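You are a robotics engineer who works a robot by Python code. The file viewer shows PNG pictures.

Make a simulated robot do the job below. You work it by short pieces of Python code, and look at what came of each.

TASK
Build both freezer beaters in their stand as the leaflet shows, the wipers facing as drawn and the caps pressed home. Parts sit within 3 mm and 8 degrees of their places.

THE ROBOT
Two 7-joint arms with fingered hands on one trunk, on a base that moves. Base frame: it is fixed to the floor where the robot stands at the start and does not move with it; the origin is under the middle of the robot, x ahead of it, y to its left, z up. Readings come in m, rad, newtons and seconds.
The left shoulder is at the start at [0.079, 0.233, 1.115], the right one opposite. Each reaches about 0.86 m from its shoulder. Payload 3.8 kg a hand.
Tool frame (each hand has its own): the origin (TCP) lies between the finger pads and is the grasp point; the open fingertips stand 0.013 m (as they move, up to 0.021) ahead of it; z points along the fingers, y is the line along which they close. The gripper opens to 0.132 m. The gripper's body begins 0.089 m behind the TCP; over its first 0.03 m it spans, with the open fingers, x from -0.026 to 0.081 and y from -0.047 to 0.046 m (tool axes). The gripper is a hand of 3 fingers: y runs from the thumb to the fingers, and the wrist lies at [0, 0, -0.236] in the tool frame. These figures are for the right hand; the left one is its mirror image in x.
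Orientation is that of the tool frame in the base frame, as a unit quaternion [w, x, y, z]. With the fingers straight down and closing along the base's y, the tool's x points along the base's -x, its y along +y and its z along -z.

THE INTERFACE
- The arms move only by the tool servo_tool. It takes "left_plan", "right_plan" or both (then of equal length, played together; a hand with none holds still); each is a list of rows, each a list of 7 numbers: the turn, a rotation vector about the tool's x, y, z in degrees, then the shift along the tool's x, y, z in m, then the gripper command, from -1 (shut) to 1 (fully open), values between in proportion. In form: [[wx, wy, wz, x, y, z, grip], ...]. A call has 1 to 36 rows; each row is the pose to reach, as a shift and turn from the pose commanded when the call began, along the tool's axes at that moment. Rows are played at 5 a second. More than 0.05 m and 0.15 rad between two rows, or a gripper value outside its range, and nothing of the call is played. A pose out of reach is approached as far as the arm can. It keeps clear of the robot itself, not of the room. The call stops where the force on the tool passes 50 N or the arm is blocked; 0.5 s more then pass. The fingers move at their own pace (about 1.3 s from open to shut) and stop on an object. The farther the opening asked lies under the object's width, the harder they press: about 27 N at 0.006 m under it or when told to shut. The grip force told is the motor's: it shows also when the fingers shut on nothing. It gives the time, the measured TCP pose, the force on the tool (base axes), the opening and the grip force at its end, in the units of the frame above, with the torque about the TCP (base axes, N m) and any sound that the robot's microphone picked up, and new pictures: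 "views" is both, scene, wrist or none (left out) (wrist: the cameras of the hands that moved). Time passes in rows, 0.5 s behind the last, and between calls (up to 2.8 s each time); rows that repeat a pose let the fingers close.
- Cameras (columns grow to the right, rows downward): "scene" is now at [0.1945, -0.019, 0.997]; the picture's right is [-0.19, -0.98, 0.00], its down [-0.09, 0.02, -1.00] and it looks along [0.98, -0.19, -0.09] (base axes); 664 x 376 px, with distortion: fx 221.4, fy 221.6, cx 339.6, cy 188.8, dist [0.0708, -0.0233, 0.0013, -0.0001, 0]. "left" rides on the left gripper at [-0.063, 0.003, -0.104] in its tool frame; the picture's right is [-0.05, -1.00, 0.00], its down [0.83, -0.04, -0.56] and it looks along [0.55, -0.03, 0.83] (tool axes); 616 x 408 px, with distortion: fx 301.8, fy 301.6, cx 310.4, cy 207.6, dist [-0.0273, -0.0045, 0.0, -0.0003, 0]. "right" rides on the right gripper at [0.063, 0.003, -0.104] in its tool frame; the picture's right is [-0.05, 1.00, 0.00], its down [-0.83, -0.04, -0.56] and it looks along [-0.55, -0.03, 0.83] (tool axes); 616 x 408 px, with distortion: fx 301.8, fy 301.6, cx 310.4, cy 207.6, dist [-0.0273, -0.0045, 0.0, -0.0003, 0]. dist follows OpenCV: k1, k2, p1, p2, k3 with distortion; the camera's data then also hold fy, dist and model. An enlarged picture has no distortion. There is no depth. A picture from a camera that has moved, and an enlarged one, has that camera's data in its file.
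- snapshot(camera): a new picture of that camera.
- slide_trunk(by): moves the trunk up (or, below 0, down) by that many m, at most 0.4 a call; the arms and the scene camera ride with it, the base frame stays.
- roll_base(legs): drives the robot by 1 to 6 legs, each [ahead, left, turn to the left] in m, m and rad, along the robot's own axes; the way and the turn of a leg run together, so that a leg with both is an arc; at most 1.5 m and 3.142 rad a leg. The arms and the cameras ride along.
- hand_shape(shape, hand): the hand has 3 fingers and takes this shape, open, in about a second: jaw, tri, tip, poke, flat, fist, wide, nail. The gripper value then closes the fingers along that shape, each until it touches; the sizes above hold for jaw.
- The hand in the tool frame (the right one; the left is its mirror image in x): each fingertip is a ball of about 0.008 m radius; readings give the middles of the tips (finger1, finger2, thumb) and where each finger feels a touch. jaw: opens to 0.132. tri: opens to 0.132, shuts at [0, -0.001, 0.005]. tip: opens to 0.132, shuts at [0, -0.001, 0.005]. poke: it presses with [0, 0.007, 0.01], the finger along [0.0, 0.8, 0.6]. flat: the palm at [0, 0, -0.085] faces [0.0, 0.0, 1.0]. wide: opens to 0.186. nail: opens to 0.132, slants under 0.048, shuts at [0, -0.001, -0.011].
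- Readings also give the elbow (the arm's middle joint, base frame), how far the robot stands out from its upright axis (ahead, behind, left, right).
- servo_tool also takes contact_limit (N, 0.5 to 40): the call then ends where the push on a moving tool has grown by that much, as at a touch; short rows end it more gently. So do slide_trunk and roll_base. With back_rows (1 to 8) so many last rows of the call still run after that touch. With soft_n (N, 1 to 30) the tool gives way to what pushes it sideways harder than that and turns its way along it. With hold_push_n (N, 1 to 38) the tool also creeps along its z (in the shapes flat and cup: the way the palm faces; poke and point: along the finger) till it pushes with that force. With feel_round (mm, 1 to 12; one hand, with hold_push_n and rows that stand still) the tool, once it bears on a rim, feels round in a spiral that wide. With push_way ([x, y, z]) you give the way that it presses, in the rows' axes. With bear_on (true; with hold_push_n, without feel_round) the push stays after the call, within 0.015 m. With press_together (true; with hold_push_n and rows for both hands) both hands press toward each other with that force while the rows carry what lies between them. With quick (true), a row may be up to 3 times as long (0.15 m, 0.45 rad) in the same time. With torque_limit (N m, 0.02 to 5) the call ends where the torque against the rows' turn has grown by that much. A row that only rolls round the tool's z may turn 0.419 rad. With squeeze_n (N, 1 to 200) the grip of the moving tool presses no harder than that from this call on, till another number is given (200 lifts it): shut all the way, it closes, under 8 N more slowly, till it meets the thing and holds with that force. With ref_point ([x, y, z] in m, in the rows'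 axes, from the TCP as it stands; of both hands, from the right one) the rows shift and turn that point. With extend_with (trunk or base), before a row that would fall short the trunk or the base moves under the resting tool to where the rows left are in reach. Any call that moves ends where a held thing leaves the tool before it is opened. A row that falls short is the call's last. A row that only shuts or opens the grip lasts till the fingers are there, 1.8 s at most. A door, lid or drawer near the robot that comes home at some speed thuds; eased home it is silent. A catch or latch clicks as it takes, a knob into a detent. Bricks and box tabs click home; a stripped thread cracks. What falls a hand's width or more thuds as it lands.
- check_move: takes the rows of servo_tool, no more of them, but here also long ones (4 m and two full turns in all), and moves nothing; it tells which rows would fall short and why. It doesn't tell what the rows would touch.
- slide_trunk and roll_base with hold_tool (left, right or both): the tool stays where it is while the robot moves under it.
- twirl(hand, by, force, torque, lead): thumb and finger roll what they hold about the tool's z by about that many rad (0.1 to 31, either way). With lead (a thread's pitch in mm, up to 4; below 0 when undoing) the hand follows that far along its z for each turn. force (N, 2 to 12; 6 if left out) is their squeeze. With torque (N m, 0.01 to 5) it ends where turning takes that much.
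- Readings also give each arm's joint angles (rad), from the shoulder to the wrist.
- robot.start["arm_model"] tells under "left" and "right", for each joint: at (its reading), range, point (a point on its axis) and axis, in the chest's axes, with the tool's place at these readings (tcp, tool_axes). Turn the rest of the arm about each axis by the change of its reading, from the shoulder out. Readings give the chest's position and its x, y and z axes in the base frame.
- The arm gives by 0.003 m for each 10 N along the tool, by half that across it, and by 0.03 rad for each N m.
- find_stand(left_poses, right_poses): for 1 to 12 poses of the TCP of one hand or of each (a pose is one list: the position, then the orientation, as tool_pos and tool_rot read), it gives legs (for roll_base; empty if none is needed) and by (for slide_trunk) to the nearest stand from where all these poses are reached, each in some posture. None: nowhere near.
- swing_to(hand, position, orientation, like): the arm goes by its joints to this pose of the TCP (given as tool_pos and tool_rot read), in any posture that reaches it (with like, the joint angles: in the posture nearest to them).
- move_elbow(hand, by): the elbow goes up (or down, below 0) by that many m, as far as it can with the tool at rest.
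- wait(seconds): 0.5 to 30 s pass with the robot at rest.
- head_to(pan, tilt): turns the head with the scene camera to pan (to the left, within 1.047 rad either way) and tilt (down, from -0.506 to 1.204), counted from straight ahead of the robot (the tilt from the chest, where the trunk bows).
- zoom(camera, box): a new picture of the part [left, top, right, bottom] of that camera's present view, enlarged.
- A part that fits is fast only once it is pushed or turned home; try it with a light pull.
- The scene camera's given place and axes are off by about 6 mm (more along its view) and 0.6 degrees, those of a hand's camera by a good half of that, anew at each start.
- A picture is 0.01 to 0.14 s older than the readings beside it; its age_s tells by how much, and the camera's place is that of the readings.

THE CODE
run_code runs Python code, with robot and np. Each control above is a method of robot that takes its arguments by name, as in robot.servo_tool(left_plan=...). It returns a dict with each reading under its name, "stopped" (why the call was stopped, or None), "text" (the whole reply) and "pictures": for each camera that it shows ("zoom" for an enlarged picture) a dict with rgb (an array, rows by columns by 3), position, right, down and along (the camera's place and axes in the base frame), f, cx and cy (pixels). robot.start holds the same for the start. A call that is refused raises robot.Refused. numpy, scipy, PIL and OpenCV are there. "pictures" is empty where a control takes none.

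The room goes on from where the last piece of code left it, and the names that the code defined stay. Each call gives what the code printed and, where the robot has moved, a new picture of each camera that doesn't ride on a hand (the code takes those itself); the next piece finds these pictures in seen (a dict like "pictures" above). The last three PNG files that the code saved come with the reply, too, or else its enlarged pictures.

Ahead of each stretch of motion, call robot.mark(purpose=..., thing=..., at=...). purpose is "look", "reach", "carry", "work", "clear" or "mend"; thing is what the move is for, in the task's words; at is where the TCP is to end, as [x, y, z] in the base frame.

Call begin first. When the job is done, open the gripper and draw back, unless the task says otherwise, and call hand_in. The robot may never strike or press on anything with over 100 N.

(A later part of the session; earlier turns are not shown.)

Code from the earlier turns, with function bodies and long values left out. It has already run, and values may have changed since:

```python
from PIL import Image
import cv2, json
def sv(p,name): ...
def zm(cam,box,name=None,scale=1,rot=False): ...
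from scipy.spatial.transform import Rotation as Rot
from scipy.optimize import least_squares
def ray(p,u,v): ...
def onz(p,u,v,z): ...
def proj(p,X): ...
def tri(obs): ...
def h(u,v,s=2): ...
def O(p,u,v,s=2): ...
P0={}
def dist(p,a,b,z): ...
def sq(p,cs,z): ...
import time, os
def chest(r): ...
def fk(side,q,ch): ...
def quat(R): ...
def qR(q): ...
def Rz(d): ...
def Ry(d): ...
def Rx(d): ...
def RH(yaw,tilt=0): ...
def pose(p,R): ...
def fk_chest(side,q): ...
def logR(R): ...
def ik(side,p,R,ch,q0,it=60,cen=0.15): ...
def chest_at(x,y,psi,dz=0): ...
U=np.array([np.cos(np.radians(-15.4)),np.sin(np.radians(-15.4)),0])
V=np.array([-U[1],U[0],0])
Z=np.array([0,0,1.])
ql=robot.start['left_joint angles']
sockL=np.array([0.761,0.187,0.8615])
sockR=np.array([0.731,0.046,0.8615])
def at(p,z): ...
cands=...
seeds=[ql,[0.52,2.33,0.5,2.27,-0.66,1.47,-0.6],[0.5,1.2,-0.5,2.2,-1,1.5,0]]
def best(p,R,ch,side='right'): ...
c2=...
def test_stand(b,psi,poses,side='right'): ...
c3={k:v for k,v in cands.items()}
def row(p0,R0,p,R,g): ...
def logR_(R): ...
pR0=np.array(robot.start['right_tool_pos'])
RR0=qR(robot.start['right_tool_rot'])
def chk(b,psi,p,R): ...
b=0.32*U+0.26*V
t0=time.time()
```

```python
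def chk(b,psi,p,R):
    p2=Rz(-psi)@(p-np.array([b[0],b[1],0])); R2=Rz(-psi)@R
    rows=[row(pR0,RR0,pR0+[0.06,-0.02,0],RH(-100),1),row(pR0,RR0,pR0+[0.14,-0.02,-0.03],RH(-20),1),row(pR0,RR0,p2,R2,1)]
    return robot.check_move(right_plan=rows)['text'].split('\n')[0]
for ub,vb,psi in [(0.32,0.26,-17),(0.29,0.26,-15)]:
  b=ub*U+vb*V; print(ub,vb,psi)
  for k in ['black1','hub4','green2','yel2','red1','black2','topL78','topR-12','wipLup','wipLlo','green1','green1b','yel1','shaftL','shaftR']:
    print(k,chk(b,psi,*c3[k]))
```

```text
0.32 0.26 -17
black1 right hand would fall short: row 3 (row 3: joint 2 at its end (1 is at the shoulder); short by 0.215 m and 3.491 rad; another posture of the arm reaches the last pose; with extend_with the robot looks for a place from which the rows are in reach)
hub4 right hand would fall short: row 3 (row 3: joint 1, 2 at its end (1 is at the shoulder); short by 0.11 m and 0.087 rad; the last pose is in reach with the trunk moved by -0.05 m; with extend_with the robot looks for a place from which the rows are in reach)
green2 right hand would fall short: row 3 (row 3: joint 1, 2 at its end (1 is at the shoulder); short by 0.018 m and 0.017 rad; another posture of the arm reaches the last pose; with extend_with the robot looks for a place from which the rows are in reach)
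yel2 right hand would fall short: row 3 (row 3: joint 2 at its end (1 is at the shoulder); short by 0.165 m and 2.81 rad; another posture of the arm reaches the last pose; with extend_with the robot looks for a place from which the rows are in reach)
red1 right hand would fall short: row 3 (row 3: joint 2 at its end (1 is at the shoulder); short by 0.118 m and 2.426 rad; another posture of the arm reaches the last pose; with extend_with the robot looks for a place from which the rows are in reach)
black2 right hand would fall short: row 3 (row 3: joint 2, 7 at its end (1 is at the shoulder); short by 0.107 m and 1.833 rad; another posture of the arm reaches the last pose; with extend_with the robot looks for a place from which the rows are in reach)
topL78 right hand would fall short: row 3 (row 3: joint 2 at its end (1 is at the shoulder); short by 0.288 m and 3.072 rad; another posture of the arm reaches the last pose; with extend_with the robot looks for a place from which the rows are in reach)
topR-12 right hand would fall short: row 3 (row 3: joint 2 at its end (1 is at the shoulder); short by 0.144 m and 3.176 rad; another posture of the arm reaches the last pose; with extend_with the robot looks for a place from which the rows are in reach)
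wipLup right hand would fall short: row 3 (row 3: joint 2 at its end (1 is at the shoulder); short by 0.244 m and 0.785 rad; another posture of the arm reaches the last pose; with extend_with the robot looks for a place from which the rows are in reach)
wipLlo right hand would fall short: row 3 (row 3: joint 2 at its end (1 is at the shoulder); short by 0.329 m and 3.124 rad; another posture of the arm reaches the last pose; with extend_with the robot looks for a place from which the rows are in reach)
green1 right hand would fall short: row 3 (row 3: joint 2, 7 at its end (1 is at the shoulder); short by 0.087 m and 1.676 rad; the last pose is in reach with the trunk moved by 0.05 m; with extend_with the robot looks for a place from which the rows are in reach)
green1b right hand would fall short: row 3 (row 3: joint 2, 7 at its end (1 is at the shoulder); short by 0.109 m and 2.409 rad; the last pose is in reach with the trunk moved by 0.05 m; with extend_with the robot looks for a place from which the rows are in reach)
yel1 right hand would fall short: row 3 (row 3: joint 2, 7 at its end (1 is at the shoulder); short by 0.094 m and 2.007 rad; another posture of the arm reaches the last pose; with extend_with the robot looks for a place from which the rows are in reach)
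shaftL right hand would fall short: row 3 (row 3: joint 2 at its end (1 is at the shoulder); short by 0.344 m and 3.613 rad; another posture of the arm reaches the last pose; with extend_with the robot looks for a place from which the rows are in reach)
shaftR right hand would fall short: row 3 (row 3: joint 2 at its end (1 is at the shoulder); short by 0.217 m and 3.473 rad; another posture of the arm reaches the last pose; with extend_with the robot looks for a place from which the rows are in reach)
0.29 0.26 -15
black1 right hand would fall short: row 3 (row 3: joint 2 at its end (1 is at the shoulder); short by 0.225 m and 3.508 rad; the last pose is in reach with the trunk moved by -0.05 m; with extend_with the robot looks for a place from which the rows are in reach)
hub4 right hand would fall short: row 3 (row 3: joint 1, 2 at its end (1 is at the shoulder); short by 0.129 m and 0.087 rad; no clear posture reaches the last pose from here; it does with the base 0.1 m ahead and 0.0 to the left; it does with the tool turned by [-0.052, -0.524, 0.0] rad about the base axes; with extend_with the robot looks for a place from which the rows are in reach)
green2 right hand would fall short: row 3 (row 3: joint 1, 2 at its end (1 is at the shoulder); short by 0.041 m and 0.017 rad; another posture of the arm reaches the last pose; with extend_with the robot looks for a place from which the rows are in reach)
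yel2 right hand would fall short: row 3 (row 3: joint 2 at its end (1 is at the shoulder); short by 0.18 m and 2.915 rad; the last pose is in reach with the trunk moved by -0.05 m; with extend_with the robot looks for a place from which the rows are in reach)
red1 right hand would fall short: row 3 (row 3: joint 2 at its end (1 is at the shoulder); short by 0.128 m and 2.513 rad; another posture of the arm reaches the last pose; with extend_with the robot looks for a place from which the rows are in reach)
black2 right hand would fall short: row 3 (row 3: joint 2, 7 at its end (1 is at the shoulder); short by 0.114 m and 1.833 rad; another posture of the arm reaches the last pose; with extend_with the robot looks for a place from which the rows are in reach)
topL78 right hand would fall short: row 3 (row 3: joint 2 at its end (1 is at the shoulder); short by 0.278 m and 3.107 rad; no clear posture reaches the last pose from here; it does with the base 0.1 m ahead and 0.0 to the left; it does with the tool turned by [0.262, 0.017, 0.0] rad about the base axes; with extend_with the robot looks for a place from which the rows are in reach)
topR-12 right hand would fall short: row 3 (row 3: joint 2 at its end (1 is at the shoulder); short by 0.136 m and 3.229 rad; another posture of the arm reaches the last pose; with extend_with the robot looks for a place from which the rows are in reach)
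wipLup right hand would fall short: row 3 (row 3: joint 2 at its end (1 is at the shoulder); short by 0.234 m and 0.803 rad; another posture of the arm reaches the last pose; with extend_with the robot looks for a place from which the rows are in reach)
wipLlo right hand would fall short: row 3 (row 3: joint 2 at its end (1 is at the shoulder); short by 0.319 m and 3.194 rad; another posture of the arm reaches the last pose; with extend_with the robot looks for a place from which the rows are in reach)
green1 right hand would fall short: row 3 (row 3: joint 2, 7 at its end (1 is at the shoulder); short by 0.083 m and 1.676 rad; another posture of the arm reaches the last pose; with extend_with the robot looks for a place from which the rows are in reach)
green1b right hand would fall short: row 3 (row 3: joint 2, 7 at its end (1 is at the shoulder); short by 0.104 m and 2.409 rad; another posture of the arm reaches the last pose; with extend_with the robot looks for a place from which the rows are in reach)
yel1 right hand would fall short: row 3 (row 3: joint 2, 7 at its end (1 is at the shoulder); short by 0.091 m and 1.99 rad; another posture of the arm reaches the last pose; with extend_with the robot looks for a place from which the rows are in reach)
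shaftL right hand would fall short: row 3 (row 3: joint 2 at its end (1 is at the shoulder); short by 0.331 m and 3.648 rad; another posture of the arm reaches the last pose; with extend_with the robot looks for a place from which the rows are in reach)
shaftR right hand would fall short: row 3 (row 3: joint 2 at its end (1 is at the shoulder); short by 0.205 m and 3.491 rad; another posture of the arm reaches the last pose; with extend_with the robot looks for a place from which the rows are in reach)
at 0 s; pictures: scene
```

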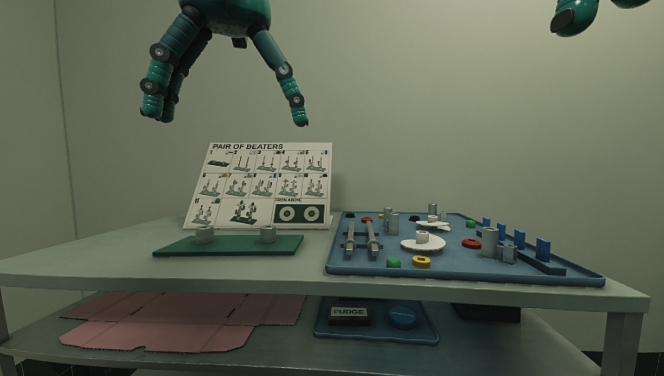

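```python
bst=0.32*U+0.27*V; psi=-17
ch=chest_at(bst[0],bst[1],psi)
camL_t=np.array([-0.063,0.003,-0.104])
def TF(u,v,z): return u*U+v*V+z*Z
def RL(az,pitch,roll):
    # tool z at azimuth az (table frame), pitched up; roll 0: camera on top, roll -90: camera on the left
    R=np.array([[0,0,1],[0,1,0],[-1,0,0.]])
    return Rz(az-15.4)@Ry(-pitch)@Rx(roll)@R
seedsL=[ql,[0.5,0.8,0,2,0,0,0],[0.0,0.8,-0.8,2.2,-0.5,0.5,0]]
for (cu,cv_,cz) in [(0.56,0.66,1.0),(0.58,0.66,1.0),(0.57,0.68,1.04)]:
  for az,pitch,roll in [(-52,0,-90),(-45,0,-90),(-68,18,0),(-58,12,-45)]:
    R=RL(az,pitch,roll); p=TF(cu,cv_,cz)-R@camL_t; bb=None
    for s in seedsL:
        q,err,mg,pts=ik('left',p,R,ch,s,it=40)
        if err<0.002 and (bb is None or mg>bb[0]): bb=(mg,q,pts)
    print((cu,cv_,cz),(az,pitch,roll),'tcp',round(p@U,3),round(p@V,3),round(p[2],3),None if bb is None else (round(bb[0],2),bb[1],bb[2][3]@U,bb[2][3]@V,bb[2][3][2]))
```

```text
(0.56, 0.66, 1.0) (-52, 0, -90) tcp 0.574 0.539 1.003 None
(0.56, 0.66, 1.0) (-45, 0, -90) tcp 0.589 0.542 1.003 None
(0.56, 0.66, 1.0) (-68, 18, 0) tcp 0.602 0.549 0.972 (np.float64(0.38), array([-0.6979,  1.435 ,  0.2457,  2.13  ,  0.3875,  1.2315,  2.1366]), np.float64(0.3108383422681045), np.float64(0.8288426521702402), np.float64(1.1033948579398785))
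(0.56, 0.66, 1.0) (-58, 12, -45) tcp 0.579 0.542 0.98 (np.float64(0.15), array([-0.2869,  0.2813,  0.7943,  2.3599, -0.7058,  1.2945, -2.0582]), np.float64(0.19119030892258954), np.float64(0.6239639105597132), np.float64(0.8525937386220603))
(0.58, 0.66, 1.0) (-52, 0, -90) tcp 0.594 0.539 1.003 None
(0.58, 0.66, 1.0) (-45, 0, -90) tcp 0.609 0.542 1.003 None
(0.58, 0.66, 1.0) (-68, 18, 0) tcp 0.622 0.549 0.972 (np.float64(0.41), array([-0.6393,  1.5242,  0.1879,  2.0989,  0.472 ,  1.2415,  2.0883]), np.float64(0.3395891875496071), np.float64(0.8327035669271083), np.float64(1.110547198596837))
(0.58, 0.66, 1.0) (-58, 12, -45) tcp 0.599 0.542 0.98 (np.float64(0.17), array([-0.2295,  0.314 ,  0.7719,  2.3396, -0.7418,  1.2595, -2.0312]), np.float64(0.20964208870629136), np.float64(0.6340443396294456), np.float64(0.8443265408922969))
(0.57, 0.68, 1.04) (-52, 0, -90) tcp 0.584 0.559 1.043 (np.float64(0.01), array([-0.4663,  0.5438,  1.0594,  2.5082, -0.6209,  1.0375, -1.0776]), np.float64(0.16571010496470684), np.float64(0.6978380710393257), np.float64(0.9310968451594275))
(0.57, 0.68, 1.04) (-45, 0, -90) tcp 0.599 0.562 1.043 None
(0.57, 0.68, 1.04) (-68, 18, 0) tcp 0.612 0.569 1.012 (np.float64(0.38), array([-0.7343,  1.2995,  0.4881,  2.1346,  0.306 ,  1.2061,  2.4009]), np.float64(0.27445720854589123), np.float64(0.8199247684502001), np.float64(1.093089692341675))
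(0.57, 0.68, 1.04) (-58, 12, -45) tcp 0.589 0.562 1.02 (np.float64(0.15), array([-0.2119,  0.3591,  0.9253,  2.365 , -0.6595,  1.2682, -1.9051]), np.float64(0.21541584965418906), np.float64(0.6502047807198882), np.float64(0.849059193589913))
at 0 s; pictures: none, as the robot has not moved
```

```python
from scipy.ndimage import map_coordinates, gaussian_filter
CAL={c:np.zeros(6) for c in('scene','left','right')}   # rot (cam axes), shift (cam axes)
SZ={'scene':(664,376),'left':(616,408),'right':(616,408)}
def cpose(p,cal=None):
    R=np.array([p['right'],p['down'],p['along']],float).T
    u_,s_,vt=np.linalg.svd(R); R=u_@vt
    d=(cal or CAL)[p['cam']]
    return np.array(p['position'])+R@d[3:], R@cv2.Rodrigues(np.array(d[:3],float))[0]
def cp(p,cal=None):
    o,R=cpose(p,cal); q=dict(p); q.update(position=o,right=R[:,0],down=R[:,1],along=R[:,2]); return q
def snap(cam):
    p=robot.snapshot(camera=cam)['pictures'][cam]; p['cam']=cam; return p
def zat(s,X,z=6):
    cam=s['cam']; W,H=SZ[cam]; u,v=proj(cp(s),X)[0]; w,hh=W/z,H/z
    if not(-w/2<u<W+w/2 and -hh/2<v<H+hh/2) or (np.array(X)-s['position'])@s['along']<0: return None
    l=min(max(u-w/2,0),W-w); t=min(max(v-hh/2,0),H-hh)
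    p=robot.zoom(camera=cam,box=[float(l),float(t),float(l+w),float(t+hh)])['pictures']['zoom']; p['cam']=cam; return p
def circ(c,r,n=48,a0=0,a1=360):
    a=np.radians(a0+(np.arange(n)+.5)*(a1-a0)/n)
    return np.c_[c[0]+r*np.cos(a),c[1]+r*np.sin(a),np.full(n,c[2])], np.c_[-np.sin(a),np.cos(a),np.zeros(n)]
def seg(a,b,n=8,m=0.12):
    a=np.array(a,float);b=np.array(b,float); t=np.linspace(m,1-m,n)[:,None]
    return a+t*(b-a), np.tile((b-a)/np.linalg.norm(b-a),(n,1))
def poly(cs,n=8,m=0.15): return [seg(cs[i],cs[(i+1)%len(cs)],n,m) for i in range(len(cs))]
def sqr(s,z,n=8,c=(0,0),s2=None):
    a=s/2; b=(s2 or s)/2; return poly([(c[0]+a,c[1]+b,z),(c[0]-a,c[1]+b,z),(c[0]-a,c[1]-b,z),(c[0]+a,c[1]-b,z)],n)
def sil(o,r,z0,z1,n=10):
    d=np.hypot(o[0],o[1]); a=np.arctan2(o[1],o[0]); b=np.arccos(min(r/d,1)); out=[]
    for s in(1,-1):
        x,y=r*np.cos(a+s*b),r*np.sin(a+s*b); out.append(seg((x,y,z0),(x,y,z1),n,0.05))
    return out
def arc(o,r,z,near=True,n=24,half=80):
    a=np.degrees(np.arctan2(o[1],o[0]))+(0 if near else 180); return circ((0,0,z),r,n,a-half,a+half)
def poseof(P):
    R=cv2.Rodrigues(np.radians([P.get('rx',0.),P.get('ry',0.),0.]))[0]@cv2.Rodrigues(np.radians([0,0,P.get('yaw',0.)]))[0]
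    return np.array([P['x'],P['y'],P['z']]),R
def mpts(model,P,pc):
    t,R=poseof(P); o=R.T@(pc['position']-t); E=model(P,o)
    return np.vstack([e[0] for e in E])@R.T+t, np.vstack([e[1] for e in E])@R.T
def prep(p,sg=1.0):
    k='_g%s'%sg
    if k not in p:
        im=np.sqrt(p['rgb'].astype(np.float32)+8)*16; p[k]=[gaussian_filter(im[...,c],sg) for c in range(3)]
    return p[k]
def assoc(p,pc,X,T,rad,thr=1.5):
    uv=proj(pc,X); t=proj(pc,X+1e-4*T)-uv; tn=np.linalg.norm(t,axis=1)[:,None]; t/=tn+1e-12; n=np.c_[-t[:,1],t[:,0]]
    s=np.arange(-rad-1,rad+1.01,0.5); H,W=p['rgb'].shape[:2]; G=prep(p); prof=0
    for k in(-1.5,0,1.5):
        q=uv[:,None,:]+s[None,:,None]*n[:,None,:]+k*t[:,None,:]
        prof=prof+np.stack([map_coordinates(g,[q[...,1],q[...,0]],order=1,mode='nearest') for g in G],-1)/3
    g=np.linalg.norm(prof[:,2:]-prof[:,:-2],axis=2)/1.732; s=s[1:-1]
    pk=np.zeros_like(g,bool); pk[:,1:-1]=(g[:,1:-1]>=g[:,:-2])&(g[:,1:-1]>g[:,2:])
    sc=np.where(pk,np.sqrt(g)*np.exp(-0.5*(s/(rad*0.9))**2),0); i=np.clip(sc.argmax(1),1,len(s)-2); ar=np.arange(len(i))
    a,b,c=g[ar,i-1],g[ar,i],g[ar,i+1]; off=s[i]+0.5*np.clip(0.5*(a-c)/(a-2*b+c-1e-9),-1,1)
    ok=(b>thr)&(sc.max(1)>0)&(uv[:,0]>3)&(uv[:,0]<W-4)&(uv[:,1]>3)&(uv[:,1]<H-4)
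    return uv+off[:,None]*n,n,ok
STEP=lambda k: 1.0 if k in('yaw','rx','ry') else 0.001
def fit(model,P,views,free,rads=(14,8,4,3),prior=None,verbose=True):
    P=dict(P); P_0=dict(P); views=[v if isinstance(v,tuple) else (v,model) for v in views if v is not None]; pcs=[cp(v) for v,_ in views]
    for rad in rads:
        A=[assoc(v,pc,*mpts(m,P,pc),rad) for (v,m),pc in zip(views,pcs)]
        def res(x):
            Q=dict(P); Q.update({k:P[k]+x[i]*STEP(k) for i,k in enumerate(free)})
            r=[(((proj(pc,mpts(m,Q,pc)[0])-u)*n).sum(1))[ok] for (v,m),pc,(u,n,ok) in zip(views,pcs,A)]
            if prior: r.append(np.array([(Q[k]-P_0[k])/s for k,s in prior.items()]))
            return np.concatenate(r)
        s=least_squares(res,np.zeros(len(free)),loss='cauchy',f_scale=max(rad/5,0.6),diff_step=None,max_nfev=30)
        P.update({k:P[k]+s.x[i]*STEP(k) for i,k in enumerate(free)})
    P['_med']=float(np.median(np.abs(s.fun))); P['_n']=len(s.fun); P['_in']=float(np.mean(np.abs(s.fun)<1))
    if verbose: pp(P)
    return P
def pp(P,name=''): print(name,' '.join('%s=%.4f'%(k,v) if k not in('yaw','rx','ry','_med','_in','_n') else '%s=%.2f'%(k,v) for k,v in P.items()))
def draw(p,items,scale=2,crop=None):
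    im=cv2.resize(p['rgb'],None,fx=scale,fy=scale,interpolation=cv2.INTER_CUBIC); pc=cp(p)
    for j,(m,P) in enumerate(items):
        X=mpts(m,P,pc)[0] if m is not None else np.atleast_2d(P)
        for u,v in proj(pc,X):
            if abs(u)<5000 and abs(v)<5000: cv2.circle(im,(int(round((u+.5)*scale*8-4)),int(round((v+.5)*scale*8-4))),10,[(255,0,255),(255,255,0),(0,255,255),(255,128,0)][j%4],-1,cv2.LINE_AA,3)
    return im
def sheet(ims,name,cols=2,w=None):
    ims=[i for i in ims if i is not None]
    H=max(i.shape[0] for i in ims);W=max(i.shape[1] for i in ims); rows=(len(ims)+cols-1)//cols
    S=np.zeros((rows*H,cols*W,3),np.uint8)
    for k,i in enumerate(ims): S[k//cols*H:k//cols*H+i.shape[0],k%cols*W:k%cols*W+i.shape[1]]=i
    if w and S.shape[1]>w: S=cv2.resize(S,None,fx=w/S.shape[1],fy=w/S.shape[1],interpolation=cv2.INTER_AREA)
    Image.fromarray(S).save(name)
# part models: origin at the middle of the top face
def m_ring(P,o):   # cylinder with square hole
    r,H=P['r'],P['h']; E=sil(o,r,-H,0,max(4,int(H/0.003)))
    if o[2]>0: E+=[circ((0,0,0),r)]+sqr(P['s'],0)+[arc(o,r,-H)]
    elif o[2]<-H: E+=[circ((0,0,-H),r)]+sqr(P['s'],-H)+[arc(o,r,0)]
    else: E+=[arc(o,r,0),arc(o,r,-H)]
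    return E
def m_top(P,o): return [circ((0,0,0),P['r'])]+sqr(P['s'],0)+sil(o,P['r'],-P['h'],0)
names={'yel1':'yellow1','grn1':'green1','aug1':'aug1','aug2':'aug2','hub1':'hub1(near mid)','hub2':'hub2(far mid)','hub3':'hub3(near right)','hub4':'hub4','red1':'red1(far)','red2':'red2','blk1':'black1(left)','blk2':'black2','grn2':'green2','yel2':'yellow2','wip1':'wip1','wip2':'wip2','wip3':'wip3','wip4':'wip4'}
POS={k:P0[v].copy() for k,v in names.items()}
POS['sockL']=sockL.copy();POS['sockR']=sockR.copy()
TILES={k:[] for k in POS}
def collect(cams,keys,z=6,dz=-0.008):
    for c in cams:
        s=snap(c)
        for k in keys:
            t=zat(s,POS[k]+[0,0,dz],z)
            if t is not None: TILES[k].append(t)
t0=time.time(); collect(['right','scene'],list(POS)); print(time.time()-t0,{k:len(v) for k,v in TILES.items()})
def PP(k,**kw): d=dict(x=POS[k][0],y=POS[k][1],z=POS[k][2]); d.update(kw); return d
Py=fit(m_ring,PP('yel1',yaw=-30,r=0.015,h=0.009,s=0.013),TILES['yel1'][:1],['x','y','yaw','r','h','s'])
Py2=fit(m_ring,PP('yel1',yaw=-30,r=0.015,h=0.009,s=0.013),TILES['yel1'][1:],['x','y','yaw','r','h','s'])
sheet([draw(TILES['yel1'][0],[(m_ring,Py)],1),draw(TILES['yel1'][1],[(m_ring,Py2)],1)],'a.png')
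```

```text
19.027307510375977 {'yel1': 2, 'grn1': 2, 'aug1': 2, 'aug2': 2, 'hub1': 2, 'hub2': 2, 'hub3': 2, 'hub4': 2, 'red1': 2, 'red2': 2, 'blk1': 2, 'blk2': 2, 'grn2': 2, 'yel2': 2, 'wip1': 2, 'wip2': 2, 'wip3': 2, 'wip4': 2, 'sockL': 2, 'sockR': 2}
 x=0.5621 y=-0.2441 z=0.8309 yaw=-29.95 r=0.0153 h=0.0100 s=0.0129 _med=0.12 _n=112.00 _in=0.97
 x=0.5579 y=-0.2440 z=0.8309 yaw=-30.21 r=0.0154 h=0.0103 s=0.0130 _med=0.28 _n=112.00 _in=0.97
at 0 s; pictures: a.png
```

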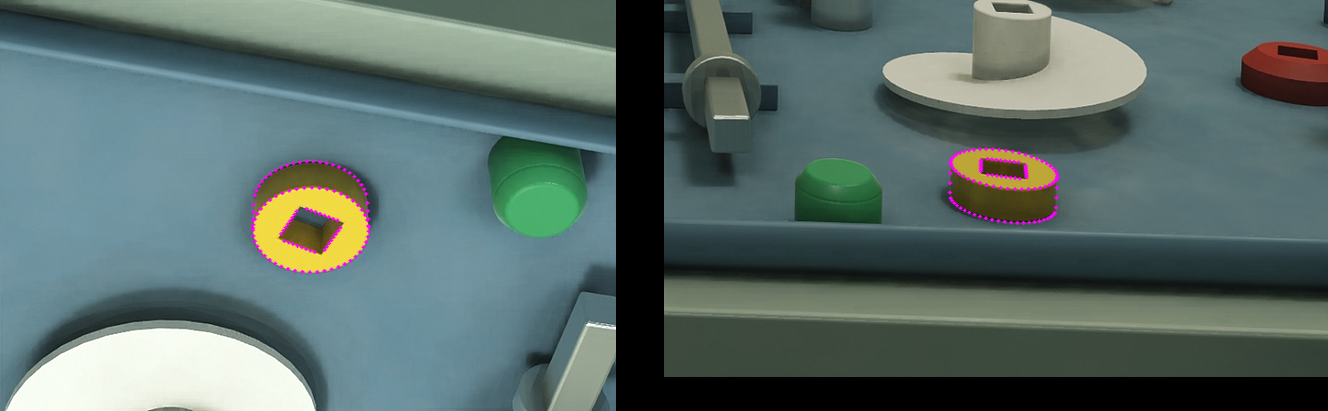

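```python
collect(['left'],['yel1','grn1'],dz=0)
def leg_to(r,x,y,psi):
    x0,y0,h0=r['robot x, y, heading']; th=np.radians(psi)-h0
    d=(Rz(-np.degrees(h0))@np.array([x-x0,y-y0,0]))[:2]
    M=np.eye(2) if abs(th)<1e-4 else np.array([[np.sin(th),-(1-np.cos(th))],[1-np.cos(th),np.sin(th)]])/th
    a=np.linalg.solve(M,d); return [float(a[0]),float(a[1]),float(th)]
LAST={}
def upd(r,show=True):
    LAST.update({k:v for k,v in r.items() if k not in('pictures',)})
    if show: print(r['text'])
    return r
lg=leg_to(robot.start,bst[0],bst[1],psi); print(lg,bst)
robot.mark(purpose='reach',thing='first shaft',at=[0.715,-0.15,0.84])
r=upd(robot.roll_base(legs=[lg]))
```

```text
[0.3513723063716605, 0.23204926332346948, -0.29570597283903605] [0.3802 0.1753 0.    ]
time_s: 6.8
left_tool_pos: [0.7972, 0.0774, 1.0609]
left_tool_rot: [0.0, 0.125, 0.992, 0.0]
left_wrist_force: [-0.4, 0.0, -1.4]
left_ft_torque: [0.0, 0.0, 0.0]
left_width: 0.1319
left_grip_force: 0.0
left_shape: jaw
left_fingertips: [[-0.012, 0.0735, 0.0051], [0.0121, 0.074, 0.0048], [0.0006, -0.0749, 0.0039]]
left_joint angles: [2.238, 0.827, -1.236, 1.532, -1.237, 1.778, -0.318]
left_elbow: [0.7508, 0.3625, 1.2261]
right_tool_pos: [0.5336, -0.1421, 1.0753]
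right_tool_rot: [0.0, 0.126, 0.992, -0.001]
right_wrist_force: [0.0, 0.9, -0.5]
right_ft_torque: [0.02, 0.03, 0.02]
right_width: 0.1319
right_grip_force: 0.1
right_shape: jaw
right_fingertips: [[0.0131, 0.0738, 0.005], [-0.0118, 0.0739, 0.0047], [-0.0005, -0.0745, 0.0042]]
right_joint angles: [0.522, 2.327, 0.497, 2.271, -0.663, 1.47, 2.534]
right_elbow: [0.2963, -0.3225, 1.3191]
trunk travel left (down, up): [-0.4, 0.082]
robot x, y, heading: [0.3145, 0.1609, -0.249]
stands out: [0.578, 0.28, 0.374, 0.545]
chest position: [0.345, 0.1504, 1.1004]
chest axes: [[0.8861, -0.2272, -0.4039], [0.2484, 0.9687, 0.0], [0.3913, -0.1003, 0.9148]]
head pan, tilt: [-0.195, 0.091]
stops so far: 1
stopped in leg 1: the robot was blocked (the scanner: something stands in the base's way); the commanded pose is now the measured one
at 7 s; pictures: scene, 136_zoom.png, 137_zoom.png
```

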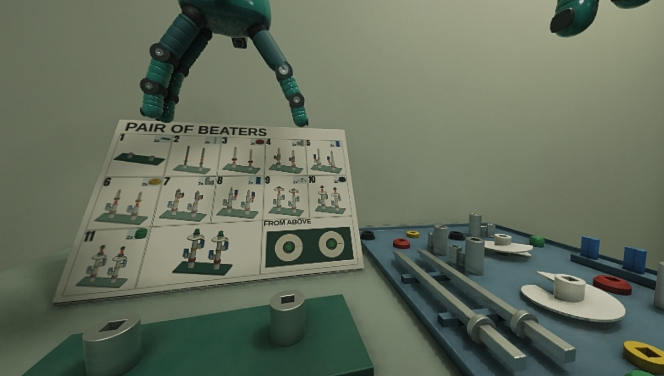

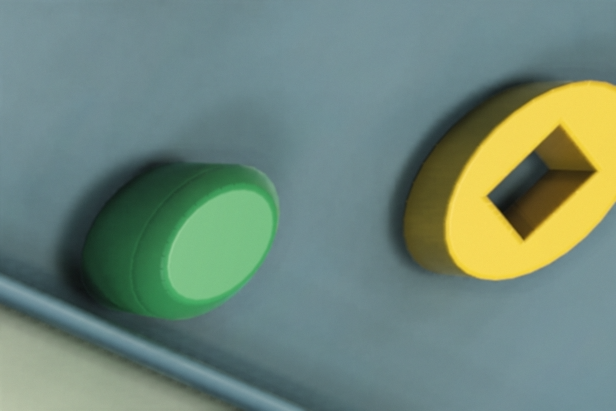

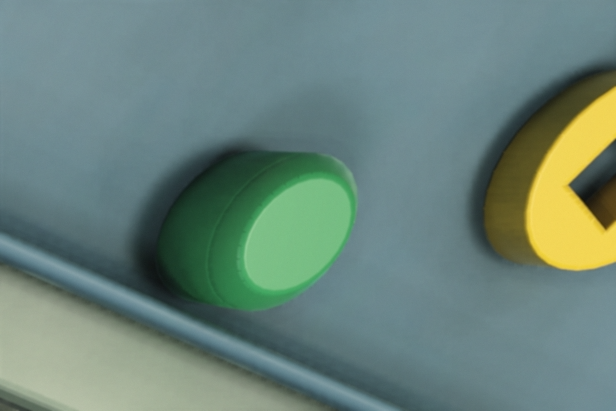

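```python
collect(['right','scene','left'],list(POS))
sR=snap('right'); sL=snap('left'); sS=snap('scene')
sheet([sR['rgb'],sL['rgb']],'a.png')
zm('scene',[150,215,255,280],'b.png',2)
zm('scene',[210,138,350,218],'c.png',2)
```

```text
at 7 s; pictures: a.png, b.png, c.png
```

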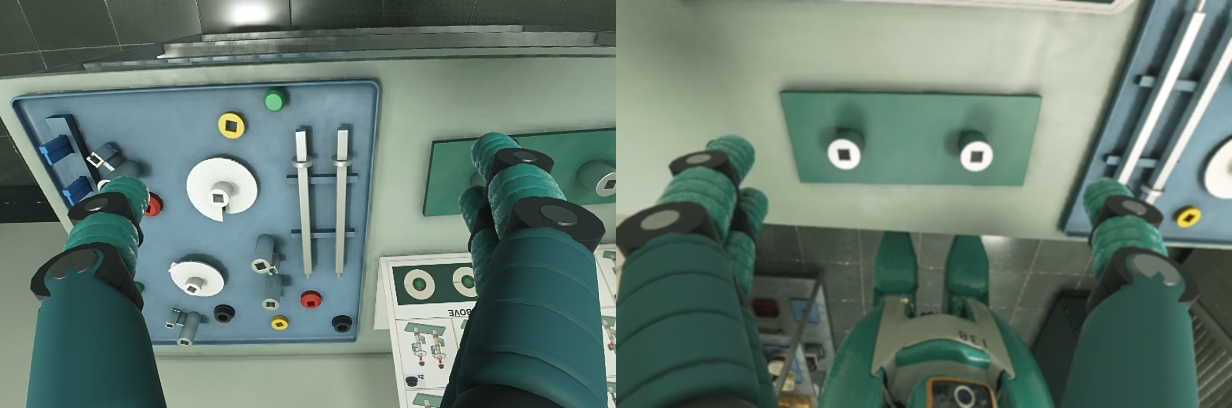

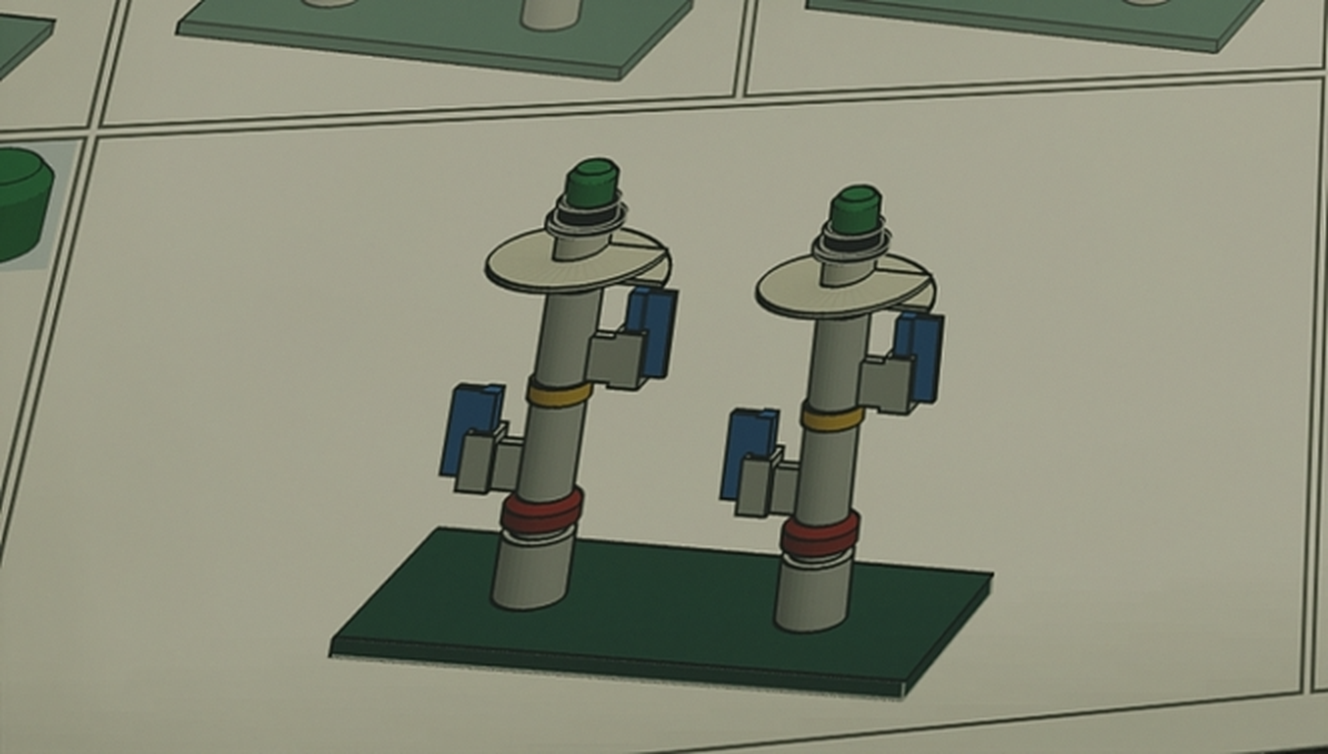

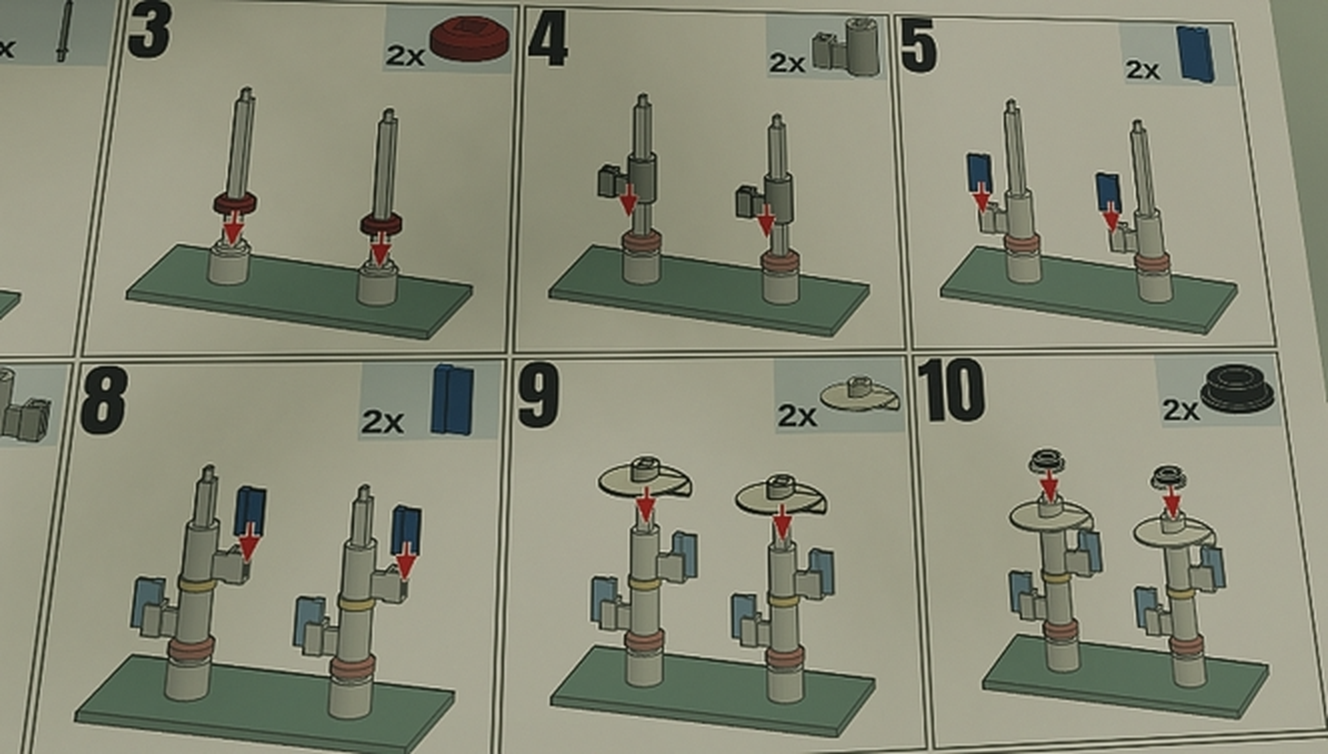

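```python
def m_red(P,o):
    E=sil(o,P['r'],-P['h'],-P['hc'],4)+[arc(o,P['r'],-P['h']),arc(o,P['r'],-P['hc'])]
    if o[2]>0: E+=[circ((0,0,0),P['rt'])]+sqr(P['s'],0)
    elif o[2]<-P['h']: E+=[arc(o,P['r'],-P['h'],False)]+sqr(P['s'],-P['h'])
    return E
def m_blk(P,o):
    E=sil(o,P['r'],-P['h']+P['hf'],0,4)+[arc(o,P['rf'],-P['h']),arc(o,P['rf'],-P['h']+P['hf'])]
    if o[2]>0: E+=[circ((0,0,0),P['r']),circ((0,0,0),P['ri'],32)]
    elif o[2]<-P['h']: E+=[arc(o,P['rf'],-P['h'],False),circ((0,0,-P['h']),P['ri'],32)]
    return E
def m_grn(P,o):
    E=sil(o,P['r'],-P['h'],-P['hc'],6)+[arc(o,P['r'],-P['h']),arc(o,P['r'],-P['hc'])]
    if o[2]>0: E+=[circ((0,0,0),P['rt'])]
    elif o[2]<-P['h']: E+=[arc(o,P['r'],-P['h'],False)]
    return E
def m_augtop(P,o): return [circ((0,0,0),P['r'])]+sqr(P['s'],0)+sil(o,P['r'],-0.012,0,5)
def wip_outline(P):
    a,b,L=P['a']/2,P['b']/2,P['L']
    return [(-a,-a),(a,-a),(a,-b),(L-a,-b),(L-a,b),(a,b),(a,a),(-a,a)]
def m_wiptop(P,o):
    c=[(x,y,0) for x,y in wip_outline(P)]
    return [seg(c[i],c[(i+1)%8],n,0.2) for i,n in enumerate([5,1,9,2,9,1,5,5])]
def coarse(model,P,t,rng=40):
    pc=cp(t); X,T=mpts(model,P,pc); uv=proj(pc,X); tt=proj(pc,X+1e-4*T)-uv; tt/=np.linalg.norm(tt,axis=1)[:,None]+1e-12; n=np.c_[-tt[:,1],tt[:,0]]
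    G=prep(t,1.5); gx=np.stack([np.gradient(g,axis=1) for g in G],-1); gy=np.stack([np.gradient(g,axis=0) for g in G],-1)
    H,W=G[0].shape; pad=rng+1; gx=np.pad(gx,((pad,pad),(pad,pad),(0,0))); gy=np.pad(gy,((pad,pad),(pad,pad),(0,0))); S=np.zeros((2*rng+1,2*rng+1))
    for (u,v),(a,b) in zip(np.round(uv).astype(int),n):
        if 0<=u<W and 0<=v<H:
            sl=(slice(v+1,v+2+2*rng),slice(u+1,u+2+2*rng)); S+=np.sqrt(np.minimum(np.linalg.norm(a*gx[sl]+b*gy[sl],axis=2),12))
    j,i=np.unravel_index(S.argmax(),S.shape); c=np.array([P['x'],P['y'],P['z']]); d=(c-pc['position'])@pc['along']
    c=c+((i-rng)*pc['right']+(j-rng)*pc['down'])*d/pc['f']; Q=dict(P); Q.update(x=c[0],y=c[1],z=c[2]); return Q
def xyz(P): return np.array([P['x'],P['y'],P['z']])
DIM={'yel':(m_ring,dict(r=0.0152,h=0.010,s=0.0129)),'hub':(m_top,dict(r=0.013,h=0.03,s=0.0129)),'soc':(m_ring,dict(r=0.019,h=0.036,s=0.013)),
 'red':(m_red,dict(r=0.018,rt=0.0133,h=0.015,hc=0.006,s=0.0129)),'blk':(m_blk,dict(r=0.015,ri=0.009,rf=0.019,h=0.015,hf=0.004)),
 'grn':(m_grn,dict(r=0.012,rt=0.009,h=0.02,hc=0.005)),'aug':(m_augtop,dict(r=0.013,s=0.0129)),'wip':(m_wiptop,dict(a=0.008,b=0.004,L=0.022))}
YAW={'yel1':-30,'grn1':0,'aug1':-20,'aug2':-135,'hub1':-7,'hub2':-20,'hub3':-159,'hub4':-120,'red1':-7,'red2':-30,'blk1':0,'blk2':0,'grn2':0,'yel2':-8,'wip1':-15.5,'wip2':-15.5,'wip3':-15.5,'wip4':-15.5,'sockL':-12.4,'sockR':-12.4}
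def locate(k,t,P=None,rng=45,extra=()):
    m,d=DIM[k[:3]]; P=P or PP(k,yaw=YAW[k],**d); Q=coarse(m,P,t,rng)
    fr=['x','y']+(['yaw'] if k[:3] not in('blk','grn') else [])+list(extra)
    return fit(m,Q,[t],fr,rads=(6,4,3),verbose=False)
def cropat(im,t,X,sc,hw=110):
    u,v=proj(cp(t),X)[0]*sc; im=np.pad(im,((400,400),(400,400),(0,0))); u=int(np.clip(u,-200,900))+400;v=int(np.clip(v,-200,650))+400
    return im[v-hw:v+hw,u-hw:u+hw].copy()
def lab(im,s): cv2.putText(im,s,(3,14),cv2.FONT_HERSHEY_SIMPLEX,0.45,(255,255,255),1,cv2.LINE_AA); return im
FITS={}
def survey(keys,name,start=0,cols=6):
    ims=[]
    for k in keys:
        for i,t in enumerate(TILES[k]):
            if i<start: continue
            u,v=proj(cp(t),POS[k])[0]
            if not(10<u<t['rgb'].shape[1]-10 and 10<v<t['rgb'].shape[0]-10): continue
            try: Q=locate(k,t)
            except Exception as e: print(k,i,e); continue
            FITS[k,i]=Q
            ims.append(lab(cropat(draw(t,[(DIM[k[:3]][0],Q)],1),t,xyz(Q)-[0,0,0.005],1),'%s/%d %s %.2f %.2f y%.1f'%(k,i,t['cam'][0],Q['_med'],Q['_in'],Q['yaw'])))
    sheet(ims,name,cols)
t0=time.time()
survey(['yel1','yel2','sockL','sockR','aug1','aug2'],'a.png'); survey(['hub1','hub2','hub3','hub4','red1','red2'],'b.png'); survey(['blk1','blk2','grn1','grn2','wip1','wip4'],'c.png'); print(time.time()-t0)
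```

```text
numpy/_core/fromnumeric.py:3860: RuntimeWarning: Mean of empty slice.
  return _methods._mean(a, axis=axis, dtype=dtype,
numpy/_core/_methods.py:144: RuntimeWarning: invalid value encountered in scalar divide
  ret = ret.dtype.type(ret / rcount)
19.5745952129364
at 7 s; pictures: a.png, b.png, c.png
```

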